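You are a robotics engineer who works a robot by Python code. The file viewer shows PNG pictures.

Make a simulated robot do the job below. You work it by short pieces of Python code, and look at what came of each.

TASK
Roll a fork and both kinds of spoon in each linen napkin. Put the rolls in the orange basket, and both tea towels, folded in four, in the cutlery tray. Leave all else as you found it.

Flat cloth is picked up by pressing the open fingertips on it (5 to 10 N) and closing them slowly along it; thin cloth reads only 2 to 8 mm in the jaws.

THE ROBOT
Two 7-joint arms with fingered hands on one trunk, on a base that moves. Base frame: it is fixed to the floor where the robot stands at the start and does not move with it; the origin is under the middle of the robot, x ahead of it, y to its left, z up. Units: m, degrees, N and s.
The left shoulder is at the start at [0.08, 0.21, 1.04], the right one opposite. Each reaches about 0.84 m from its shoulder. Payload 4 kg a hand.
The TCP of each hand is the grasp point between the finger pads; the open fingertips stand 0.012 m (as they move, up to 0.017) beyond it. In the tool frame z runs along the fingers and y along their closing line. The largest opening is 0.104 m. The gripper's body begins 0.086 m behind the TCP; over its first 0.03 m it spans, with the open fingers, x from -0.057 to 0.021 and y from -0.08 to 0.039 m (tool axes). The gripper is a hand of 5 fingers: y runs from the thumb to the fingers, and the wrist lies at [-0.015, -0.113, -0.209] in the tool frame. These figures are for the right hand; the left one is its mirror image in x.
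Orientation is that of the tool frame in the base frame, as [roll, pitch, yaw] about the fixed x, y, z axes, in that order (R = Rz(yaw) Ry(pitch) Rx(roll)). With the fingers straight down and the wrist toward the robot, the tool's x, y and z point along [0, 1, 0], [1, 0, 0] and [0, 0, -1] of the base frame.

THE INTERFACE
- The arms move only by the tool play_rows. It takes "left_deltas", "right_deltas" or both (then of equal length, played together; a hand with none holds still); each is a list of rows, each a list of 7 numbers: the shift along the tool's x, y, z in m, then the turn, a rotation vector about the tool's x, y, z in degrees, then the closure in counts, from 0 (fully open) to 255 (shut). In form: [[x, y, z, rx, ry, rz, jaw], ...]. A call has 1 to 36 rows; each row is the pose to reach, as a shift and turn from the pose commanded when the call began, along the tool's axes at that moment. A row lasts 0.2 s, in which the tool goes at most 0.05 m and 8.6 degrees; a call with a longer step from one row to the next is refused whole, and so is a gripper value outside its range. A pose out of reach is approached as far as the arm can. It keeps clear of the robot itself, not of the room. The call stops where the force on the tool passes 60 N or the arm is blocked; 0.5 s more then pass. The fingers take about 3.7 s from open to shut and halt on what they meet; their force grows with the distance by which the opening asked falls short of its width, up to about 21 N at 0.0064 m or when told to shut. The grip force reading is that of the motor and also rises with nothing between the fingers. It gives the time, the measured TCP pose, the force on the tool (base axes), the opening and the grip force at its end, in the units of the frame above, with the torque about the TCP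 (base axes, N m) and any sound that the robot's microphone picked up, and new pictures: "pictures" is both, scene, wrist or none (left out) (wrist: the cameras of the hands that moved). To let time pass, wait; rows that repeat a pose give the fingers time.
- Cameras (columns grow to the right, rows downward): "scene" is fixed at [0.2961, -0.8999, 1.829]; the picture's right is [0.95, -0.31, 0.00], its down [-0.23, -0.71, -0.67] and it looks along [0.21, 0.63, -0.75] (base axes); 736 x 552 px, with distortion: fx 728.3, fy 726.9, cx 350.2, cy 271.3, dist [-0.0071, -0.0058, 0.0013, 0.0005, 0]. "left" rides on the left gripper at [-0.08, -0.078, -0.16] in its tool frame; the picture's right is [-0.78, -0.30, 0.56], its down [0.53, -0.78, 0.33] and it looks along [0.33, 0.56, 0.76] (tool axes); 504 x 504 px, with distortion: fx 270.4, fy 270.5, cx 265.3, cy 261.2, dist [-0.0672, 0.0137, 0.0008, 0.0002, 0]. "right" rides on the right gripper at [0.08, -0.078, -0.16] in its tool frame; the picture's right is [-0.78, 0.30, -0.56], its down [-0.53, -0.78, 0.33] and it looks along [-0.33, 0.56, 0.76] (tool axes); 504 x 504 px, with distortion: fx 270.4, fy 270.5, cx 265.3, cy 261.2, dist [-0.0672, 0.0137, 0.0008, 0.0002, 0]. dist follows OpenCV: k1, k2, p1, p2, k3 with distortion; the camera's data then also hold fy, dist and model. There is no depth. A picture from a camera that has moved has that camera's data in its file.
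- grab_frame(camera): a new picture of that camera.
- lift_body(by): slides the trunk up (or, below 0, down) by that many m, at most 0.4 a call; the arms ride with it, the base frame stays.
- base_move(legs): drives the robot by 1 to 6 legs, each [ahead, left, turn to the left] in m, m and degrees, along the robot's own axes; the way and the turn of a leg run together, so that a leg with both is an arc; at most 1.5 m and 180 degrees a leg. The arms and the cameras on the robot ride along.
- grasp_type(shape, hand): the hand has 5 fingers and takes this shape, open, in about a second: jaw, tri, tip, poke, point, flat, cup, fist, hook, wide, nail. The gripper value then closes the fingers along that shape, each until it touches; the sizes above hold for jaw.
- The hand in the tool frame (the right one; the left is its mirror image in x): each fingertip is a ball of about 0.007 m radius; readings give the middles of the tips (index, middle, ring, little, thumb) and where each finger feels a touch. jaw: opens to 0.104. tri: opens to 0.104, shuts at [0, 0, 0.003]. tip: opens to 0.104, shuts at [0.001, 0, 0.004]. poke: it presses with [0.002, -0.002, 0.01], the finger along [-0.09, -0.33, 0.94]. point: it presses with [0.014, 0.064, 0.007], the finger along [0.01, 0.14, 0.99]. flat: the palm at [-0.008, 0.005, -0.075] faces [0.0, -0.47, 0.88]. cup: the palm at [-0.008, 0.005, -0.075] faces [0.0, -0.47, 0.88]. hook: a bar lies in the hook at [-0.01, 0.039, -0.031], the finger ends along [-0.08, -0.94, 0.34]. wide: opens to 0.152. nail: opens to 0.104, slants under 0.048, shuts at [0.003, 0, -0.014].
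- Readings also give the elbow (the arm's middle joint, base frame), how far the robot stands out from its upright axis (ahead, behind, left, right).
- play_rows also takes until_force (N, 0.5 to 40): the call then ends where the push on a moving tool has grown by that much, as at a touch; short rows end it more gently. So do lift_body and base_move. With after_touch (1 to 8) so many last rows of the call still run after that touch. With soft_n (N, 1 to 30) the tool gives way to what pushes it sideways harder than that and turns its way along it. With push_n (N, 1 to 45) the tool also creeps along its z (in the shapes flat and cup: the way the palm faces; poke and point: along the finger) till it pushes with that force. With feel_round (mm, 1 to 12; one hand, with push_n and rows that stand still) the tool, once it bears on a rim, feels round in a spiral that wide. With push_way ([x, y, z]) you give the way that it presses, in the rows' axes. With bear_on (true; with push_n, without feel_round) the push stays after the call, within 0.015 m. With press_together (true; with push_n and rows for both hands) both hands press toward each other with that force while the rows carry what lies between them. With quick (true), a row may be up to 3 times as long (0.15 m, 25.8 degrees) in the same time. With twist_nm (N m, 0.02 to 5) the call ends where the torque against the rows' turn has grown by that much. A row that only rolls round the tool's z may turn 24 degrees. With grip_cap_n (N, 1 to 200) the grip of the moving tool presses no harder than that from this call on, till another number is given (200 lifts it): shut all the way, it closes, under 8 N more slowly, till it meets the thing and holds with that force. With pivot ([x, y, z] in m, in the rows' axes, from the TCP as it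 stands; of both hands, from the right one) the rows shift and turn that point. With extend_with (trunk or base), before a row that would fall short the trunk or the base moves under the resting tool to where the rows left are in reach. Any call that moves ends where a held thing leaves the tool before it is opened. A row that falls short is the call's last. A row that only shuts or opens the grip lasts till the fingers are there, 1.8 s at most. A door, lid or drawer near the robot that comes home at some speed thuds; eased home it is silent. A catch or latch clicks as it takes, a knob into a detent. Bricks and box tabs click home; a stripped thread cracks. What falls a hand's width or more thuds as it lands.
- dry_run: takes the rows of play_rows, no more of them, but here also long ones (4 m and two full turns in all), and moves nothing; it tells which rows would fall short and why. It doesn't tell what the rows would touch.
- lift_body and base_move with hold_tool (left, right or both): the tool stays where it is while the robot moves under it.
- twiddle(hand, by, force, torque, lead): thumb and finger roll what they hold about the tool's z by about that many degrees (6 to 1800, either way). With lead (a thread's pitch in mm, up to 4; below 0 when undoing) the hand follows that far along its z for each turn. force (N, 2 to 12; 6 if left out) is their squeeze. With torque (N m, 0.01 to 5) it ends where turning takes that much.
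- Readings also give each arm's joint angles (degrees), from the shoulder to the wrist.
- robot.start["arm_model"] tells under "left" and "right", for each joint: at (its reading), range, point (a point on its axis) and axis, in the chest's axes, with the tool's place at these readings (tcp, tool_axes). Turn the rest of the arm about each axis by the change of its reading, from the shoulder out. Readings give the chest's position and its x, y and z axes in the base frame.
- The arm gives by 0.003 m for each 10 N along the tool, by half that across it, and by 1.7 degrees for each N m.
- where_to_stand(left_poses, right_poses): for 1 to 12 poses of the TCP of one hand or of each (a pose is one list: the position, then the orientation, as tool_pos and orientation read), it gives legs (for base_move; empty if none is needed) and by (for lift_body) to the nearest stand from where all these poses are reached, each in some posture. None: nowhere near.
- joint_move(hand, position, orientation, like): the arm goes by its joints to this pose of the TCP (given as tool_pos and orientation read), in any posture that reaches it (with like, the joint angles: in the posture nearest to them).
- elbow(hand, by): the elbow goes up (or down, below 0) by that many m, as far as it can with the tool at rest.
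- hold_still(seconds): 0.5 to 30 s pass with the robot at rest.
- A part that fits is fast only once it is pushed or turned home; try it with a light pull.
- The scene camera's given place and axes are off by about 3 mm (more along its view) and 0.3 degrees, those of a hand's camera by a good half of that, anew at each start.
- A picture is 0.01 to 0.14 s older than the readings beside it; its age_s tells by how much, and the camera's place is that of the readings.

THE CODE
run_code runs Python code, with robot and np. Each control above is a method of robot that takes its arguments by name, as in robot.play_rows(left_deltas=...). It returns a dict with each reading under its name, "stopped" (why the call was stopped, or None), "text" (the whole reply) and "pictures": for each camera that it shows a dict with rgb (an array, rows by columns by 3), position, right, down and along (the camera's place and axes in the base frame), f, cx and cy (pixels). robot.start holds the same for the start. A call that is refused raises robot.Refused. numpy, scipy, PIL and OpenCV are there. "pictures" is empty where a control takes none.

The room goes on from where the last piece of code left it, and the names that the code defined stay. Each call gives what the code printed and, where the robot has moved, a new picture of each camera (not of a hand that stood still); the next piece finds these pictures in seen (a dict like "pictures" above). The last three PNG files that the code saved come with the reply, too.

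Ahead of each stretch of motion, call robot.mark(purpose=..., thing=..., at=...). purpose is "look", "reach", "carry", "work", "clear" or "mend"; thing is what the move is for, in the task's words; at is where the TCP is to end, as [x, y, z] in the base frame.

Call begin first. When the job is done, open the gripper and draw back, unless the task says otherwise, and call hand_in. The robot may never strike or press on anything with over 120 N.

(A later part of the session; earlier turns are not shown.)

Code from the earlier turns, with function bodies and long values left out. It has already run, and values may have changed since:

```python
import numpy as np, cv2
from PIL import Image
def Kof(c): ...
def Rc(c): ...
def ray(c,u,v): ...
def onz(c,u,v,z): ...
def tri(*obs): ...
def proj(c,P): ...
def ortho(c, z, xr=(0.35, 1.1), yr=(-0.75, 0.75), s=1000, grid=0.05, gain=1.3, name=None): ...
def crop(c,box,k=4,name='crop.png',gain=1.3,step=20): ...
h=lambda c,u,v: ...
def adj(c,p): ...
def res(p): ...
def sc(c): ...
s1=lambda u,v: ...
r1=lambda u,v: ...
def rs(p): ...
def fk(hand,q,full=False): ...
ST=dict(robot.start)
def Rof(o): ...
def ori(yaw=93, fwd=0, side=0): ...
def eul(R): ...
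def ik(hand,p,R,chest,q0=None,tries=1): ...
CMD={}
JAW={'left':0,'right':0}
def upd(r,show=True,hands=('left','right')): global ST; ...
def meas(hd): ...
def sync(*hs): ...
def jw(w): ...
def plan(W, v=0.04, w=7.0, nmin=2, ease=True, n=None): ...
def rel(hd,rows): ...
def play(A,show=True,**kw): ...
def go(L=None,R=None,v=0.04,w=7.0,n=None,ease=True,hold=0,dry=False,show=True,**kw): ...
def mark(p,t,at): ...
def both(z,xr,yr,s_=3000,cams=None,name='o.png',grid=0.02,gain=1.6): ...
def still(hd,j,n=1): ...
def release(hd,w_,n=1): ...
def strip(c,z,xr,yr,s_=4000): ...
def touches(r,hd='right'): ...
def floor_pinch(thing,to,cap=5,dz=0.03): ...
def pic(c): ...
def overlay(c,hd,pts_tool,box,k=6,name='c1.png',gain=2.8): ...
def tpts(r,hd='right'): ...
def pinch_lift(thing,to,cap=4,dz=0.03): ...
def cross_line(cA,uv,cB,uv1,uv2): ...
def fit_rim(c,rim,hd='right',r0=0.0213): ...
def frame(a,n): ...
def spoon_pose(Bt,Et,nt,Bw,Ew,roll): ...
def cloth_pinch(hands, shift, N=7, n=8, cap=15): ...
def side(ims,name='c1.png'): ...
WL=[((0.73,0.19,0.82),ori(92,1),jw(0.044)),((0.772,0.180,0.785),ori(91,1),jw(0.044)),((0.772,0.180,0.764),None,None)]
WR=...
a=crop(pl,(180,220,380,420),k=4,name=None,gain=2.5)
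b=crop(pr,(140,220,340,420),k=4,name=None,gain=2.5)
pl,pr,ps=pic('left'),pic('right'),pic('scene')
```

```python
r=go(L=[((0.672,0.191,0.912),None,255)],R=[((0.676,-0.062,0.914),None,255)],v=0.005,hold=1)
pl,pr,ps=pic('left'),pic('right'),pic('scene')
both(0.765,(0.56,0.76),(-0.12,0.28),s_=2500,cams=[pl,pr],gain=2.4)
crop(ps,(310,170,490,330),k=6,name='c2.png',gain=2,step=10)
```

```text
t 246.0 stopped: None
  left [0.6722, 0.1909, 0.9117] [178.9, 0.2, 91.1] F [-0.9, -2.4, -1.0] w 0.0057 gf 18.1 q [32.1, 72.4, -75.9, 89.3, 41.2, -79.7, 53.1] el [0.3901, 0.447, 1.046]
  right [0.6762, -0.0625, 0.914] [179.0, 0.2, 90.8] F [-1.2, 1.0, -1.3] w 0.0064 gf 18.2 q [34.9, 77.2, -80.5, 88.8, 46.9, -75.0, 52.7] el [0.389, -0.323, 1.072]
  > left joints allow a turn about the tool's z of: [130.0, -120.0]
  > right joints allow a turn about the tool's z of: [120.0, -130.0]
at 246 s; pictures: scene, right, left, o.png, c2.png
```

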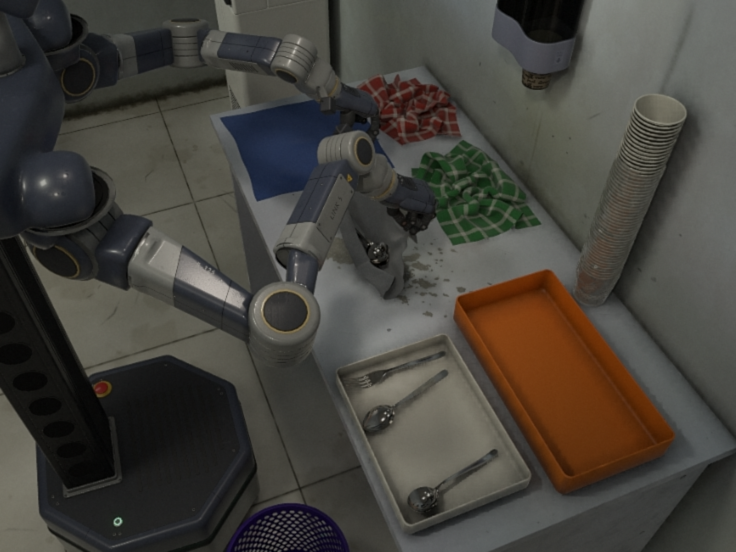

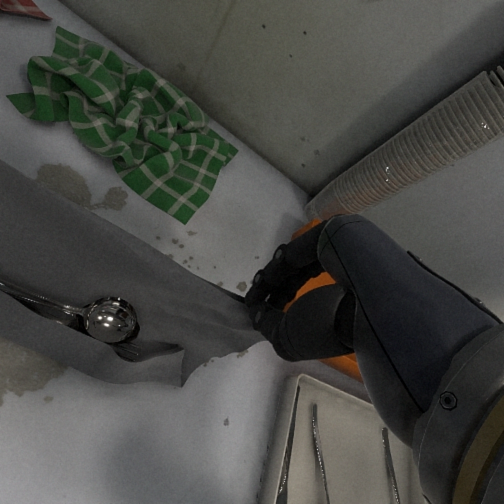

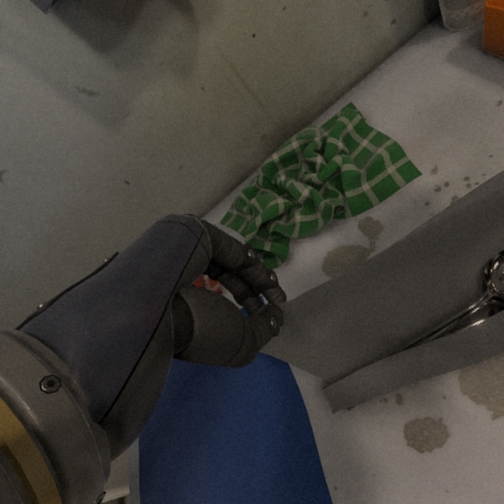

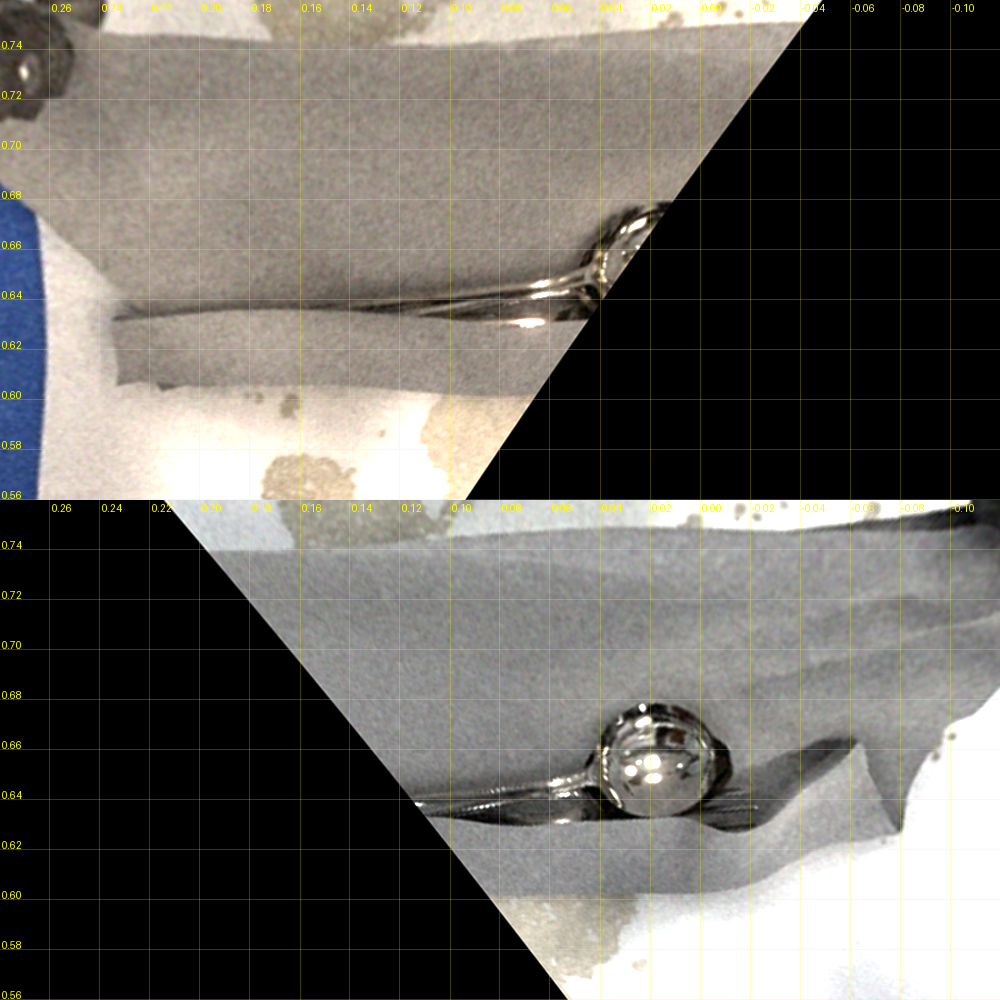

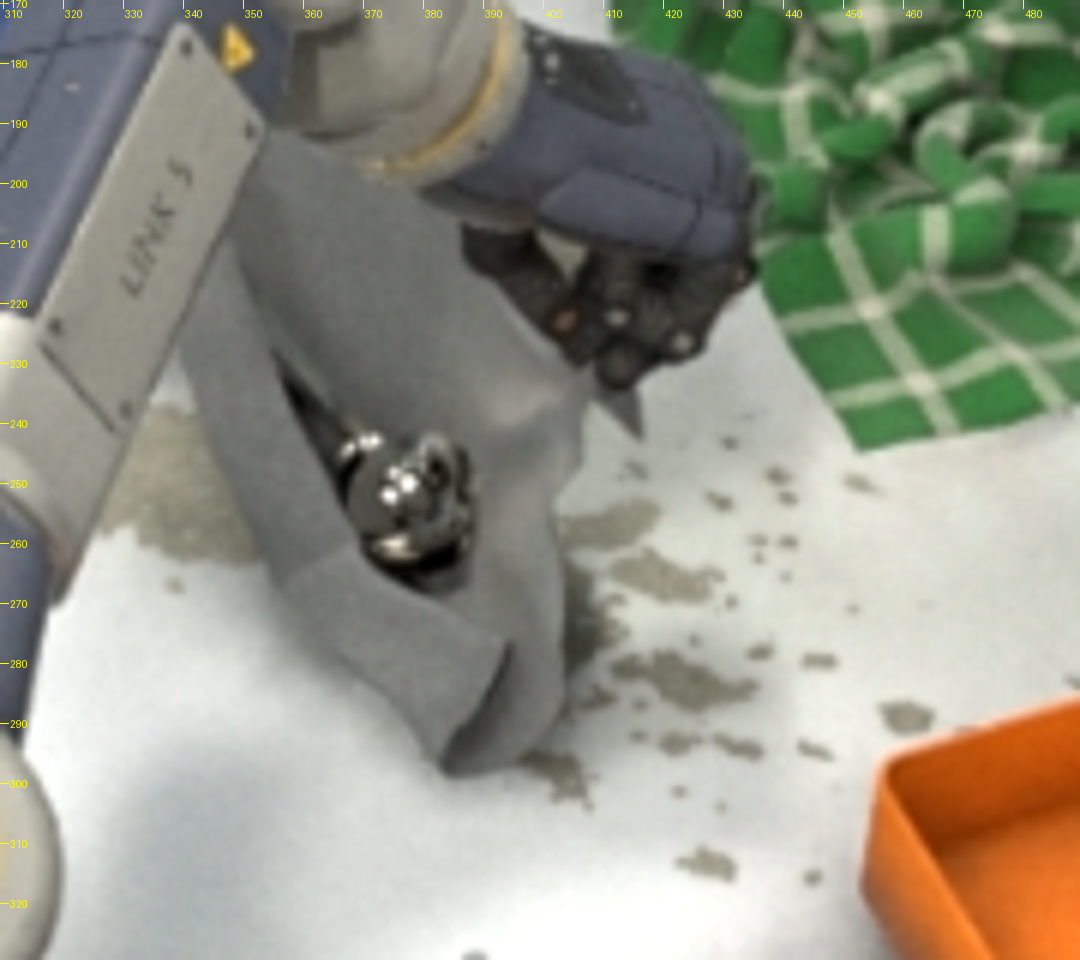

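```python
r=go(L=[((0.676,0.191,0.938),None,255)],R=[((0.682,-0.062,0.944),None,255)],v=0.005,hold=1)
pl,pr,ps=pic('left'),pic('right'),pic('scene')
both(0.765,(0.56,0.76),(-0.12,0.28),s_=2500,cams=[pl,pr],gain=2.4)
crop(ps,(310,170,490,330),k=6,name='c2.png',gain=2,step=10)
```

```text
t 250.3 stopped: None
  left [0.6763, 0.1905, 0.9379] [178.9, 0.2, 91.1] F [0.3, -1.8, -1.2] w 0.0057 gf 17.7 q [31.2, 76.1, -73.9, 88.4, 44.6, -81.6, 52.4] el [0.397, 0.446, 1.063]
  right [0.6822, -0.0626, 0.9432] [179.1, 0.2, 90.8] F [-1.0, 1.0, -2.1] w 0.0064 gf 18.0 q [33.6, 80.2, -77.1, 87.3, 50.0, -77.7, 50.8] el [0.395, -0.32, 1.085]
  > left joints allow a turn about the tool's z of: [130.0, -120.0]
  > right joints allow a turn about the tool's z of: [120.0, -120.0]
at 250 s; pictures: scene, right, left, o.png, c2.png
```

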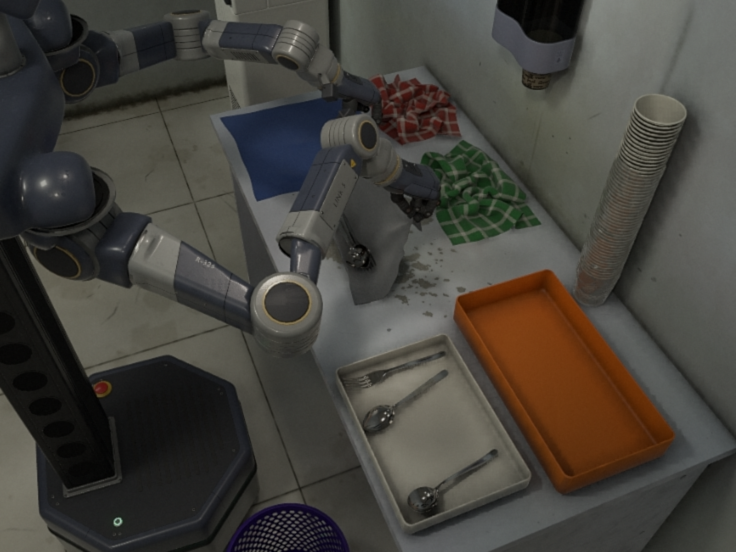

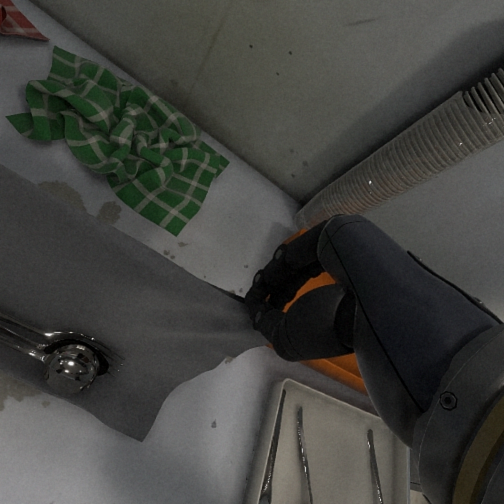

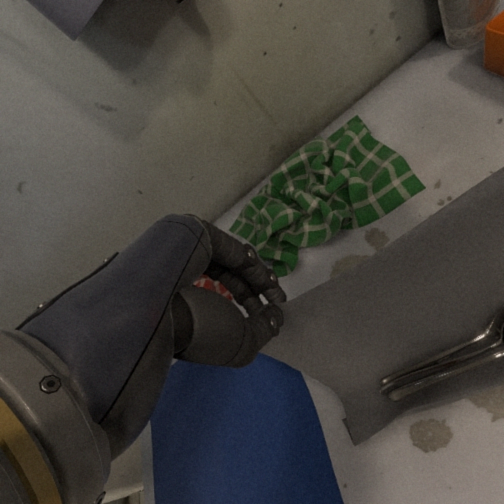

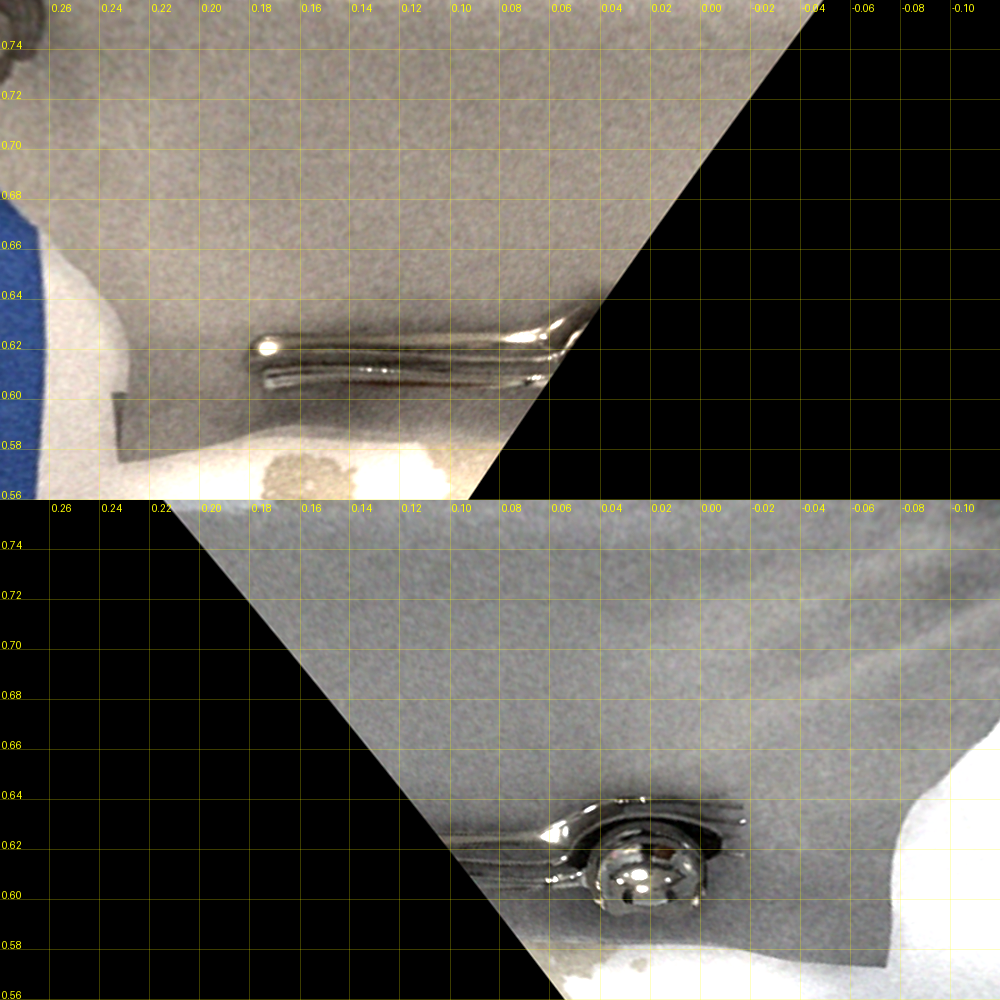

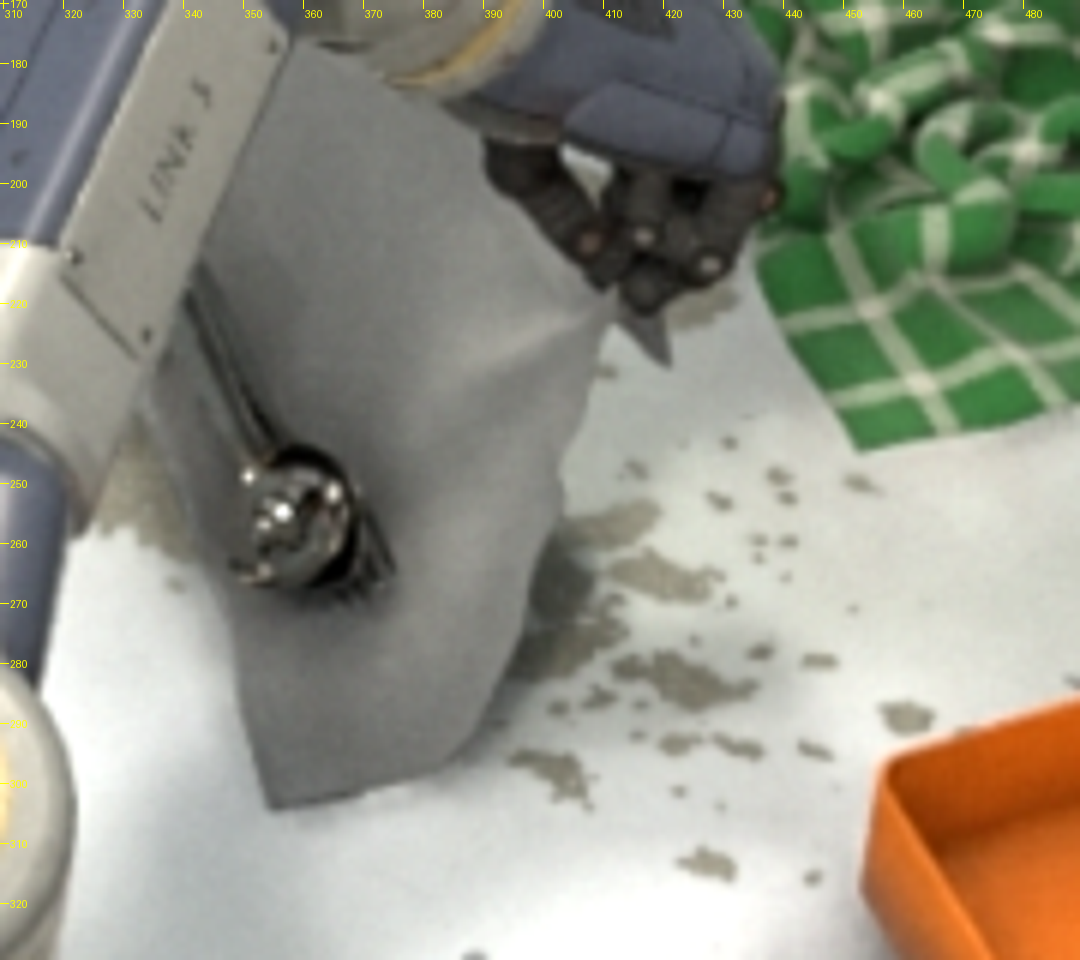

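```python
mark('work','linen napkin',[0.505,-0.06,0.785])
xz=[(0.66,0.915),(0.61,0.905),(0.56,0.875),(0.525,0.83),(0.512,0.80)]
r=go(L=[((x-0.003,0.191,z),ori(91,2+2*i),255) for i,(x,z) in enumerate(xz)],R=[((x,-0.061,z),ori(91,2+2*i),255) for i,(x,z) in enumerate(xz)],v=0.014,hold=1)
pl,pr,ps=pic('left'),pic('right'),pic('scene')
both(0.765,(0.46,0.72),(-0.12,0.28),s_=2500,cams=[pl,pr],gain=2.4)
crop(ps,(270,170,450,330),k=6,name='c2.png',gain=2,step=10)
```

```text
t 254.6 stopped: None
  left [0.5085, 0.1914, 0.7991] [170.0, 0.1, 90.7] F [0.0, -0.6, 0.7] w 0.0057 gf 18.3 q [56.6, 53.3, -114.8, 120.7, 1.1, -77.9, 77.4] el [0.279, 0.494, 0.968]
  right [0.5115, -0.0613, 0.7994] [169.9, 0.1, 91.3] F [0.4, 0.8, -0.2] w 0.0064 gf 17.8 q [58.1, 57.5, -116.4, 121.0, 3.2, -74.1, 78.2] el [0.282, -0.369, 0.987]
  > left joints allow a turn about the tool's z of: [60.0, -50.0]
  > right joints allow a turn about the tool's z of: [50.0, -60.0]
at 255 s; pictures: scene, right, left, o.png, c2.png
```

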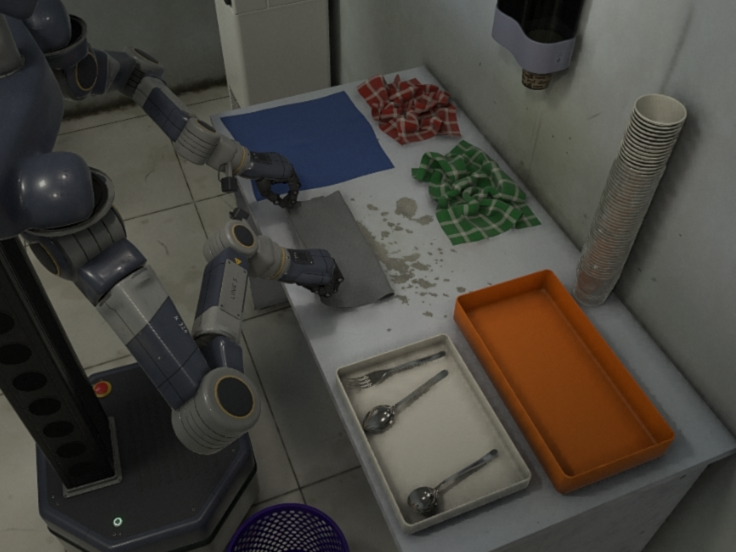

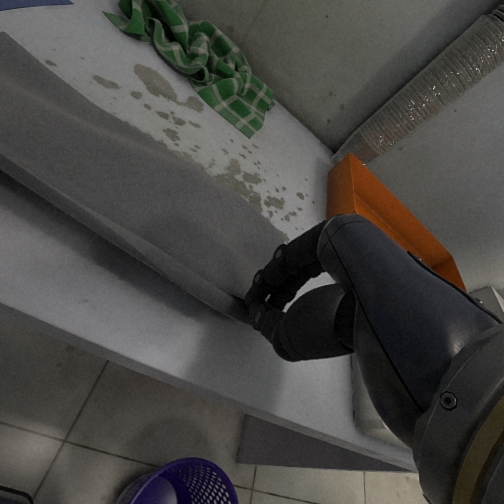

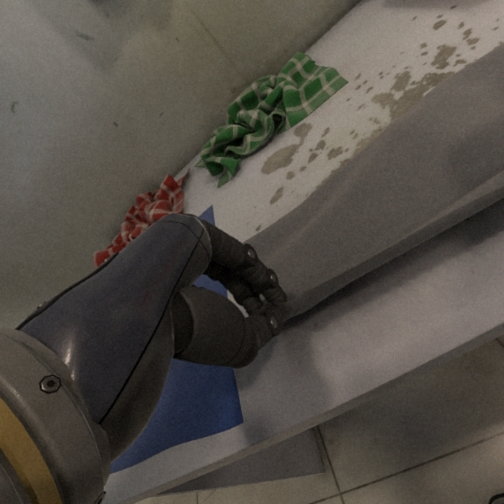

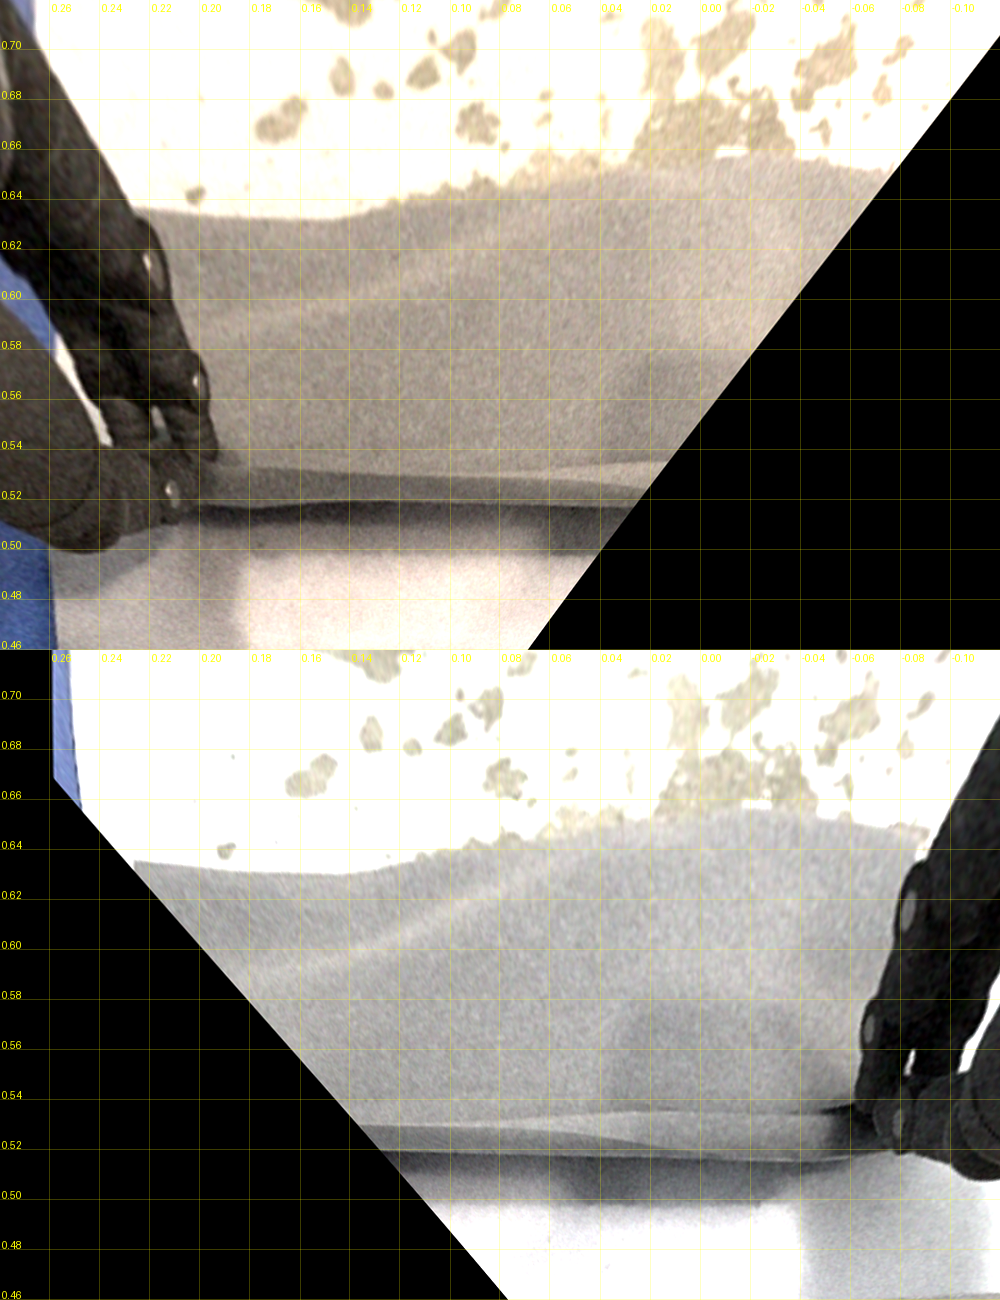

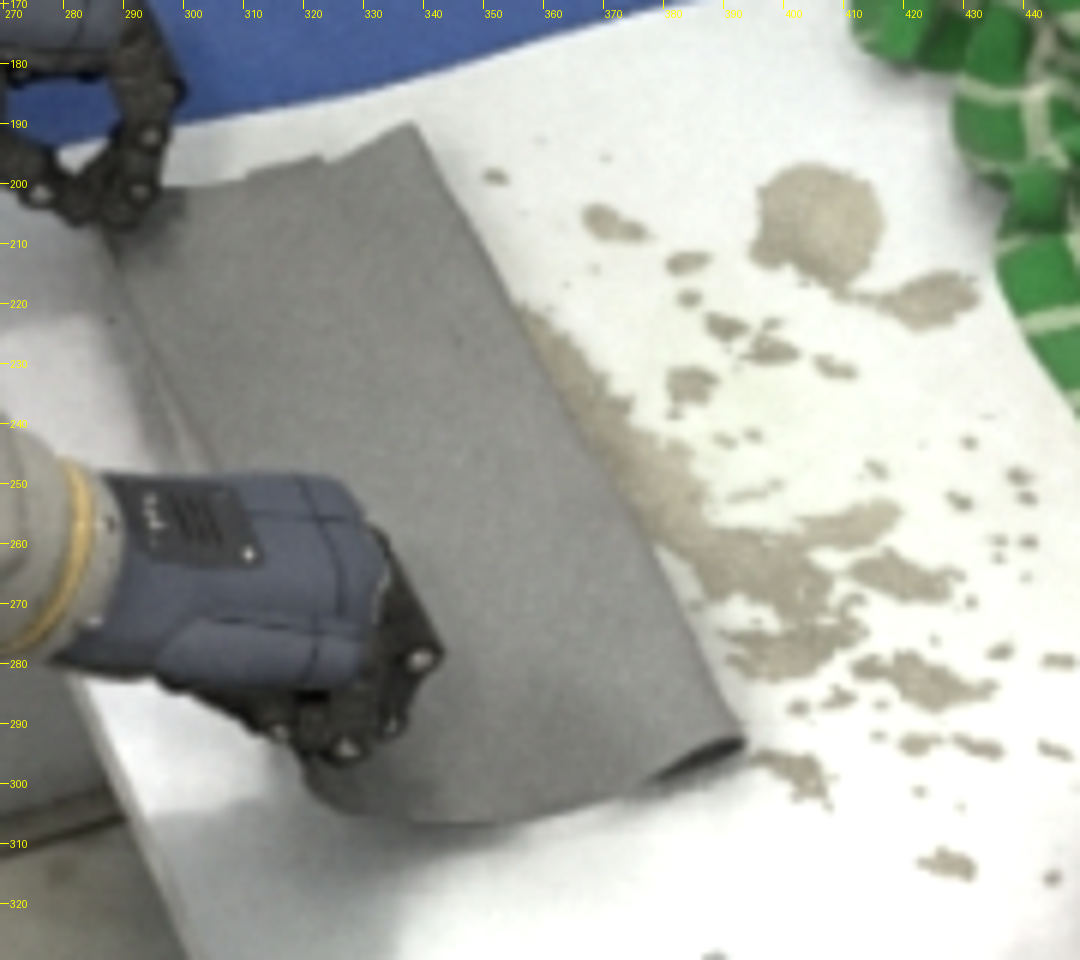

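```python
import inspect
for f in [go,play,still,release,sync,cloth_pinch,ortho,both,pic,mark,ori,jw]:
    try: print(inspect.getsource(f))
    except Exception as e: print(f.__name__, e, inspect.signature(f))
print(CMD,JAW)
```

```text
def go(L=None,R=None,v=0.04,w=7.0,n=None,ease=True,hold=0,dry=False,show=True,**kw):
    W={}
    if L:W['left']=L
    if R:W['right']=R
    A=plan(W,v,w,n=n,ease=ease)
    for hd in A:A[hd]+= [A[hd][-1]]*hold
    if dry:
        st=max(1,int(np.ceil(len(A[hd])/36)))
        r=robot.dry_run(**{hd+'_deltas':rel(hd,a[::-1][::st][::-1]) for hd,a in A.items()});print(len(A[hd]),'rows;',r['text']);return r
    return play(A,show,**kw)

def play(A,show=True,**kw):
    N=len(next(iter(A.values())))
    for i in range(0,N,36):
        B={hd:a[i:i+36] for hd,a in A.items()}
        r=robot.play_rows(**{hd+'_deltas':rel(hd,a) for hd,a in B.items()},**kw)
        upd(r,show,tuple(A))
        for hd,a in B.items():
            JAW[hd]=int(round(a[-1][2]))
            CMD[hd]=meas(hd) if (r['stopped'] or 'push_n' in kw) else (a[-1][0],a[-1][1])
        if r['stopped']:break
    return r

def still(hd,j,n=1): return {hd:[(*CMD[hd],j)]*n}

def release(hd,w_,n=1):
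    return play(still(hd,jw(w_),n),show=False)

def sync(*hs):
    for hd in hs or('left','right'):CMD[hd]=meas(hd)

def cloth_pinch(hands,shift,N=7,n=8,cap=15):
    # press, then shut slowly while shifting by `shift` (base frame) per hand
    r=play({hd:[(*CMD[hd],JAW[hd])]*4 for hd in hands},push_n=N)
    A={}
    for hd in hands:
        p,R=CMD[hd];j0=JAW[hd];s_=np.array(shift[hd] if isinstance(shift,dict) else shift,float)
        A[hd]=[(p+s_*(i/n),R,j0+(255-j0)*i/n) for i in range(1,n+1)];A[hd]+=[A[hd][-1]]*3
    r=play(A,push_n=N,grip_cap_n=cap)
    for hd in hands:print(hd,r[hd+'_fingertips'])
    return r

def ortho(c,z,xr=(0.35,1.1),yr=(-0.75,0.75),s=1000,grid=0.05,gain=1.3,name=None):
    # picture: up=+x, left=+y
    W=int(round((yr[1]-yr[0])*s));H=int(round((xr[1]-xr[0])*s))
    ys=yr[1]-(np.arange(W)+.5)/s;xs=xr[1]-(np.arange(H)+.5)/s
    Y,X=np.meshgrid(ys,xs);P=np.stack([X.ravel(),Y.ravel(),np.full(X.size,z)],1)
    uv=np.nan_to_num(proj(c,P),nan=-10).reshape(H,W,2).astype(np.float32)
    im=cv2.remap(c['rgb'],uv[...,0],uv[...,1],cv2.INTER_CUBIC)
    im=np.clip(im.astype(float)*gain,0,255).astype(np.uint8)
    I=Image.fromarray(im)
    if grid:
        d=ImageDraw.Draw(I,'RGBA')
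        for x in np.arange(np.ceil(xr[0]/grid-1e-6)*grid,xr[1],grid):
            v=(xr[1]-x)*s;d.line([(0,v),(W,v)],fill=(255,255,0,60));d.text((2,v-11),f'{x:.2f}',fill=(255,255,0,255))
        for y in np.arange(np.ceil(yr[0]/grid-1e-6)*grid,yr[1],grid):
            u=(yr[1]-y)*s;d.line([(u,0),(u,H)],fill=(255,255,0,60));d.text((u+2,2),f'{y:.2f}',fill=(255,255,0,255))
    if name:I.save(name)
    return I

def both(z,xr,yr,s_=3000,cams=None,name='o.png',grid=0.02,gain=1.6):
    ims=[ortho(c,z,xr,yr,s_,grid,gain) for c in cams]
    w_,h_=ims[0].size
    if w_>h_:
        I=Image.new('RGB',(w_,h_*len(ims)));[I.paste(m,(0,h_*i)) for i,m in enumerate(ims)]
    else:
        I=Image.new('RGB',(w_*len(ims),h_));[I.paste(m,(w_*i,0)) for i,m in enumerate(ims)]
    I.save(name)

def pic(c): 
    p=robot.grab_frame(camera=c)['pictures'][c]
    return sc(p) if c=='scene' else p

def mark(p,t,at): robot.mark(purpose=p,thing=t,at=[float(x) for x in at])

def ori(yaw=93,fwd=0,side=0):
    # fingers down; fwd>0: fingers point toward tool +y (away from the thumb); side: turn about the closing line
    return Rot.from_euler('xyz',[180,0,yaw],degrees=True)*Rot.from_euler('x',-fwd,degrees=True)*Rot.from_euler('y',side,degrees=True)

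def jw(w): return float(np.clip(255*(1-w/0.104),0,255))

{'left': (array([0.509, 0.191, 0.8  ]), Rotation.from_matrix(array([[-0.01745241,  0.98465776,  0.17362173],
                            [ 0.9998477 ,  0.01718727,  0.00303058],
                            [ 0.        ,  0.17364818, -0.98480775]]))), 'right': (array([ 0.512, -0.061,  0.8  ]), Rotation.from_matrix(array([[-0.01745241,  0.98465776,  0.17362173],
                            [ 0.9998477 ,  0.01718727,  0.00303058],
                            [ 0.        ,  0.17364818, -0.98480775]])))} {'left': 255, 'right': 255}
at 255 s; pictures: none, as the robot has not moved
```

```python
S=pic('scene');Lc=pic('left');Rc=pic('right')
Image.fromarray(S['rgb']).resize((1472,1104),Image.LANCZOS).save('s.png')
Image.fromarray(np.hstack([Lc['rgb'],Rc['rgb']])).resize((2016,1008),Image.LANCZOS).save('lr.png')
both(0.76,(0.42,0.76),(-0.14,0.30),2200,[S],'o.png',gain=1.3)
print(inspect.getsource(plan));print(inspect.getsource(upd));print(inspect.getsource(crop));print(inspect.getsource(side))
```

```text
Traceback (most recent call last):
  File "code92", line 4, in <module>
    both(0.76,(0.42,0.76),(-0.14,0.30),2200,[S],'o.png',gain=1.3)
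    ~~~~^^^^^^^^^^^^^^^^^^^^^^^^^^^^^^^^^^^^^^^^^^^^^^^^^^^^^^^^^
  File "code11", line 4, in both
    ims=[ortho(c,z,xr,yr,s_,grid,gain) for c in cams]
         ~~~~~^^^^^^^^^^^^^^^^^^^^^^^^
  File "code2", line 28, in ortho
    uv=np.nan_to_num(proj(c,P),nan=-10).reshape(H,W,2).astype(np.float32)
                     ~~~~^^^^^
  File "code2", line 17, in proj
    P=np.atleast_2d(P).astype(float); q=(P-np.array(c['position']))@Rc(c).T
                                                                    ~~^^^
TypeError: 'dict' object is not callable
at 255 s; pictures: s.png
```

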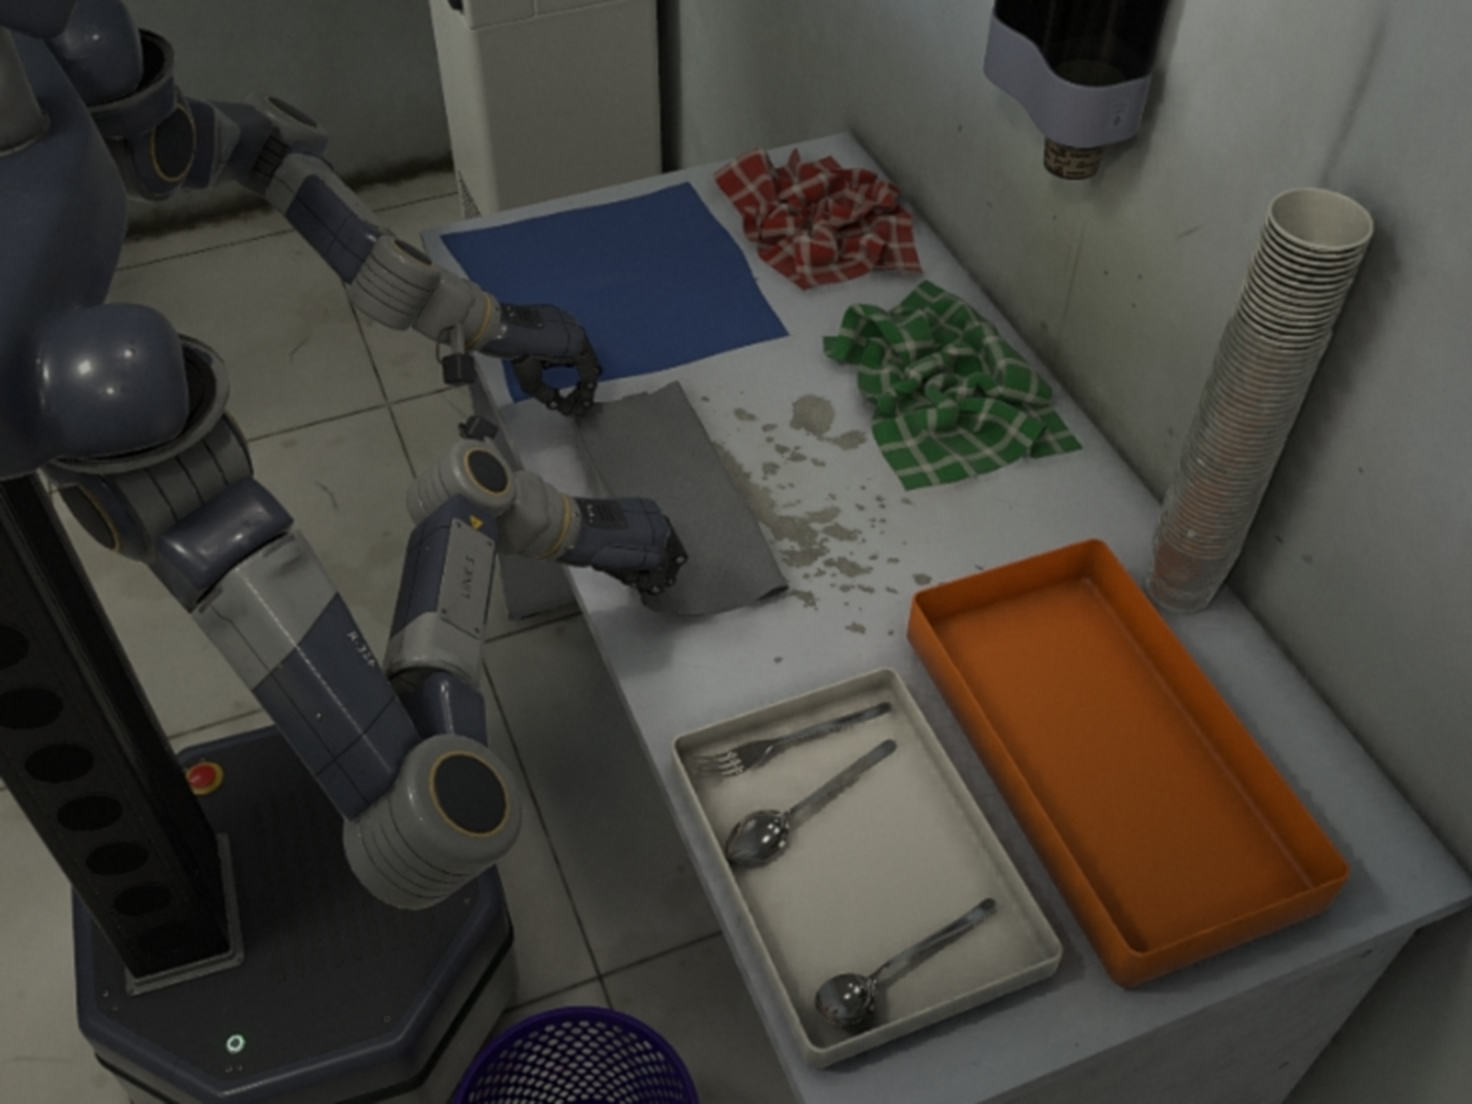

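```python
cR=Rc;cL=Lc
def Rc(c): return np.array([c['right'],c['down'],c['along']],float)
Image.fromarray(np.clip(np.hstack([cL['rgb'],cR['rgb']])*1.4,0,255).astype(np.uint8)).resize((2016,1008),Image.LANCZOS).save('lr.png')
both(0.76,(0.42,0.76),(-0.14,0.30),2200,[S],'o.png',gain=1.3)
```

```text
at 255 s; pictures: o.png
```

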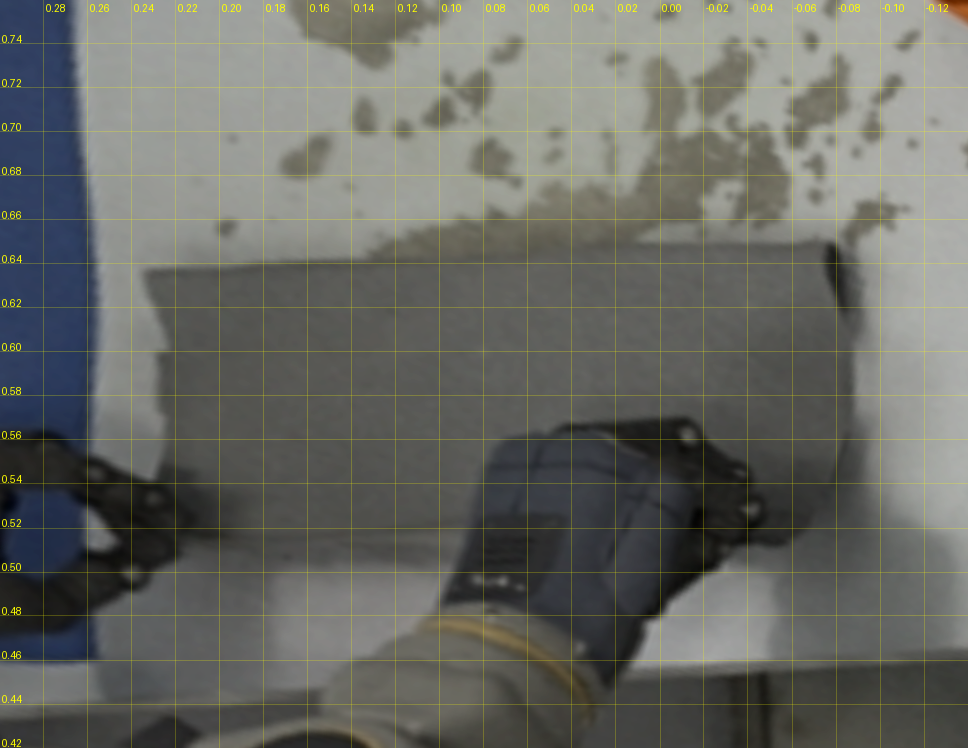

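```python
I=Image.fromarray(np.clip(np.hstack([cL['rgb'],cR['rgb']])*1.4,0,255).astype(np.uint8)).resize((1764,882),Image.LANCZOS);I.save('lr2.png')
```

```text
at 255 s; pictures: lr2.png
```

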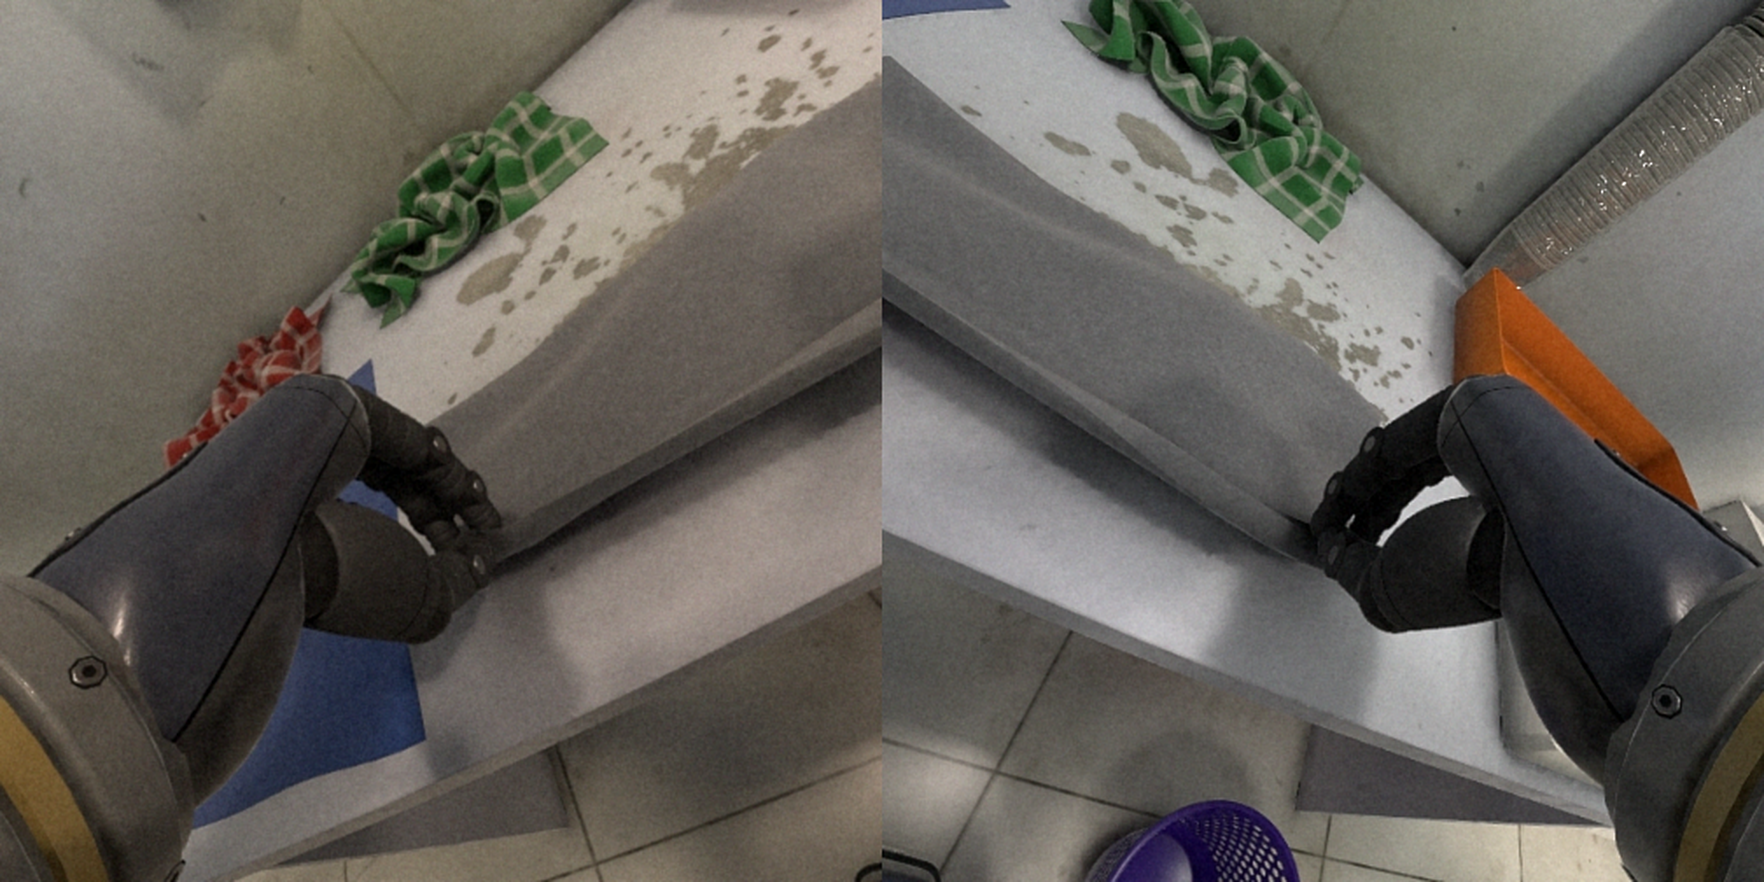

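```python
def reach(hd,p,R,ch=None,q0=None):
    ch=np.array(ST['chest position']) if ch is None else np.array(ch,float)
    q,e,mg,el=ik(hd,p,R,ch,q0=ST[hd+'_joint angles'] if q0 is None else q0)
    return np.round(q).astype(int).tolist(),round(e,4),round(mg),el.round(2).tolist()
for x,z in((0.55,0.77),(0.61,0.77),(0.61,0.9),(0.68,0.9)):
  for f in (0,-20,-35,-50):
    print(x,z,f,reach('right',(x,0.03,z),ori(91,f,13)),reach('left',(x,0.165,z),ori(91,f,-13))[1:3])
```

```text
0.55 0.77 0 ([43, 30, -84, 103, 11, -71, 52], np.float64(0.0), 44, [0.25, -0.25, 0.88]) (np.float64(0.0), 41)
0.55 0.77 -20 ([32, 56, -87, 90, 48, -74, 62], np.float64(0.0), 41, [0.36, -0.29, 0.97]) (np.float64(0.0), 41)
0.55 0.77 -35 ([25, 64, -87, 75, 69, -77, 56], np.float64(0.0), 38, [0.4, -0.27, 1.01]) (np.float64(0.0), 38)
0.55 0.77 -50 ([17, 67, -86, 57, 85, -84, 47], np.float64(0.0), 31, [0.42, -0.24, 1.02]) (np.float64(0.0), 30)
0.61 0.77 0 ([33, 40, -77, 91, 19, -65, 54], np.float64(0.0), 50, [0.31, -0.26, 0.91]) (np.float64(0.0), 50)
0.61 0.77 -20 ([25, 59, -80, 75, 52, -71, 54], np.float64(0.0), 44, [0.38, -0.26, 0.98]) (np.float64(0.0), 44)
0.61 0.77 -35 ([17, 66, -80, 58, 71, -77, 46], np.float64(0.0), 38, [0.41, -0.24, 1.02]) (np.float64(0.0), 38)
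0.61 0.77 -50 ([5, 69, -75, 32, 81, -87, 33], np.float64(0.0), 28, [0.44, -0.18, 1.03]) (np.float64(0.0), 28)
0.61 0.9 0 ([32, 70, -82, 100, 43, -74, 69], np.float64(0.0), 41, [0.39, -0.31, 1.04]) (np.float64(0.0), 42)
0.61 0.9 -20 ([26, 81, -82, 82, 72, -78, 60], np.float64(0.0), 37, [0.42, -0.29, 1.09]) (np.float64(0.0), 38)
0.61 0.9 -35 ([19, 84, -83, 65, 87, -85, 51], np.float64(0.0), 30, [0.43, -0.26, 1.11]) (np.float64(0.0), 30)
0.61 0.9 -50 ([10, 84, -83, 43, 96, -95, 42], np.float64(0.0), 20, [0.45, -0.21, 1.11]) (np.float64(0.0), 20)
0.68 0.9 0 ([25, 70, -75, 83, 45, -70, 58], np.float64(0.0), 45, [0.4, -0.28, 1.03]) (np.float64(0.0), 46)
0.68 0.9 -20 ([17, 80, -75, 61, 70, -77, 47], np.float64(0.0), 38, [0.44, -0.24, 1.08]) (np.float64(0.0), 37)
0.68 0.9 -35 ([7, 83, -74, 38, 81, -87, 36], np.float64(0.0), 28, [0.45, -0.19, 1.1]) (np.float64(0.0), 28)
0.68 0.9 -50 ([-16, 92, -57, 2, 68, -95, 12], np.float64(0.1128), 0, [0.45, -0.07, 1.14]) (np.float64(0.0374), 0)
at 255 s; pictures: none, as the robot has not moved
```

```python
mark('work','grey napkin',(0.508,-0.061,0.775))
go(L=[((0.505,0.191,0.775),ori(91,4),None)],R=[((0.508,-0.061,0.775),ori(91,4),None)],v=0.02,n=3,show=False)
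play({hd:[(*CMD[hd],jw(0.04))] for hd in('left','right')},show=False)
mark('reach','grey napkin with cutlery',(0.612,0.03,0.815))
r=go(L=[((0.515,0.19,0.805),ori(91,3,-2),jw(0.045)),((0.607,0.178,0.822),ori(91,2,-13),jw(0.058))],
     R=[((0.518,-0.055,0.805),ori(91,3,2),jw(0.045)),((0.612,0.026,0.822),ori(91,2,13),jw(0.064))],v=0.035)
```

```text
t 259.1 stopped: None
  left [0.6073, 0.1786, 0.8218] [178.0, 12.8, 90.3] F [-1.7, 0.7, 0.5] w 0.0568 gf 0.0 q [48.3, 59.1, -92.0, 101.6, 32.4, -62.6, 63.2] el [0.3161, 0.485, 0.987]
  right [0.6114, 0.0256, 0.8224] [177.8, -13.0, 91.9] F [-0.5, -0.6, -0.1] w 0.0627 gf 0.0 q [35.8, 60.9, -90.9, 97.6, 30.5, -64.4, 70.5] el [0.362, -0.31, 0.995]
  > left joints allow a turn about the tool's z of: [40.0, -130.0]
  > right joints allow a turn about the tool's z of: [140.0, -40.0]
at 259 s; pictures: scene, right, left
```

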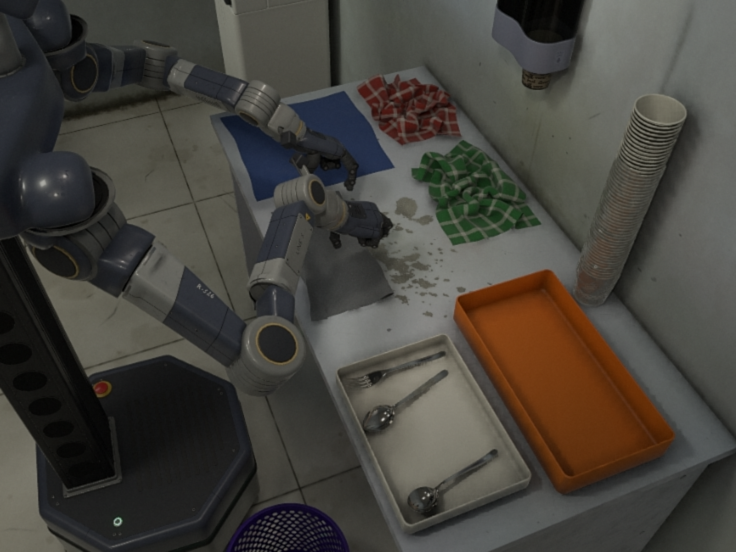

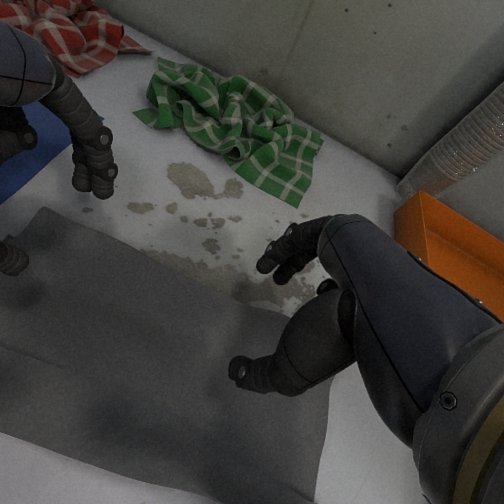

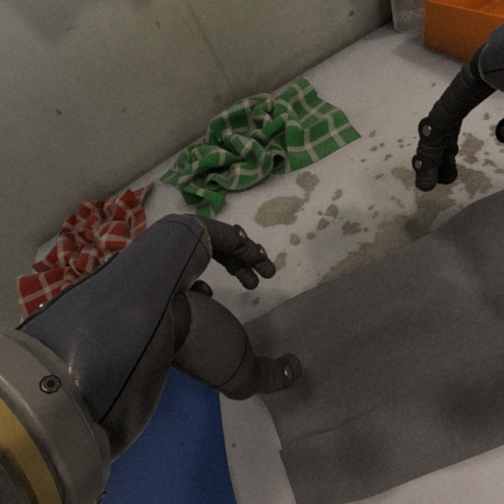

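```python
S=pic('scene');cL=pic('left');cR=pic('right')
both(0.76,(0.44,0.70),(-0.12,0.28),2400,[cL,cR],'o.png',gain=2.0)
both(0.755,(0.42,0.72),(-0.14,0.30),2200,[S],'o2.png',gain=1.6)
def enh(c,box,lo,hi,k=3,sig=1.2):
    g=cv2.GaussianBlur(c['rgb'].astype(np.float32).mean(2),(0,0),sig)
    im=np.clip((g-lo)/(hi-lo)*255,0,255).astype(np.uint8)
    I=Image.fromarray(im).crop(box);return I.resize((I.width*k,I.height*k),Image.BICUBIC).convert('RGB')
side([enh(cL,(200,150,504,504),40,95),enh(cR,(0,150,350,504),40,95)],'c1.png')
```

```text
at 259 s; pictures: o.png, o2.png, c1.png
```

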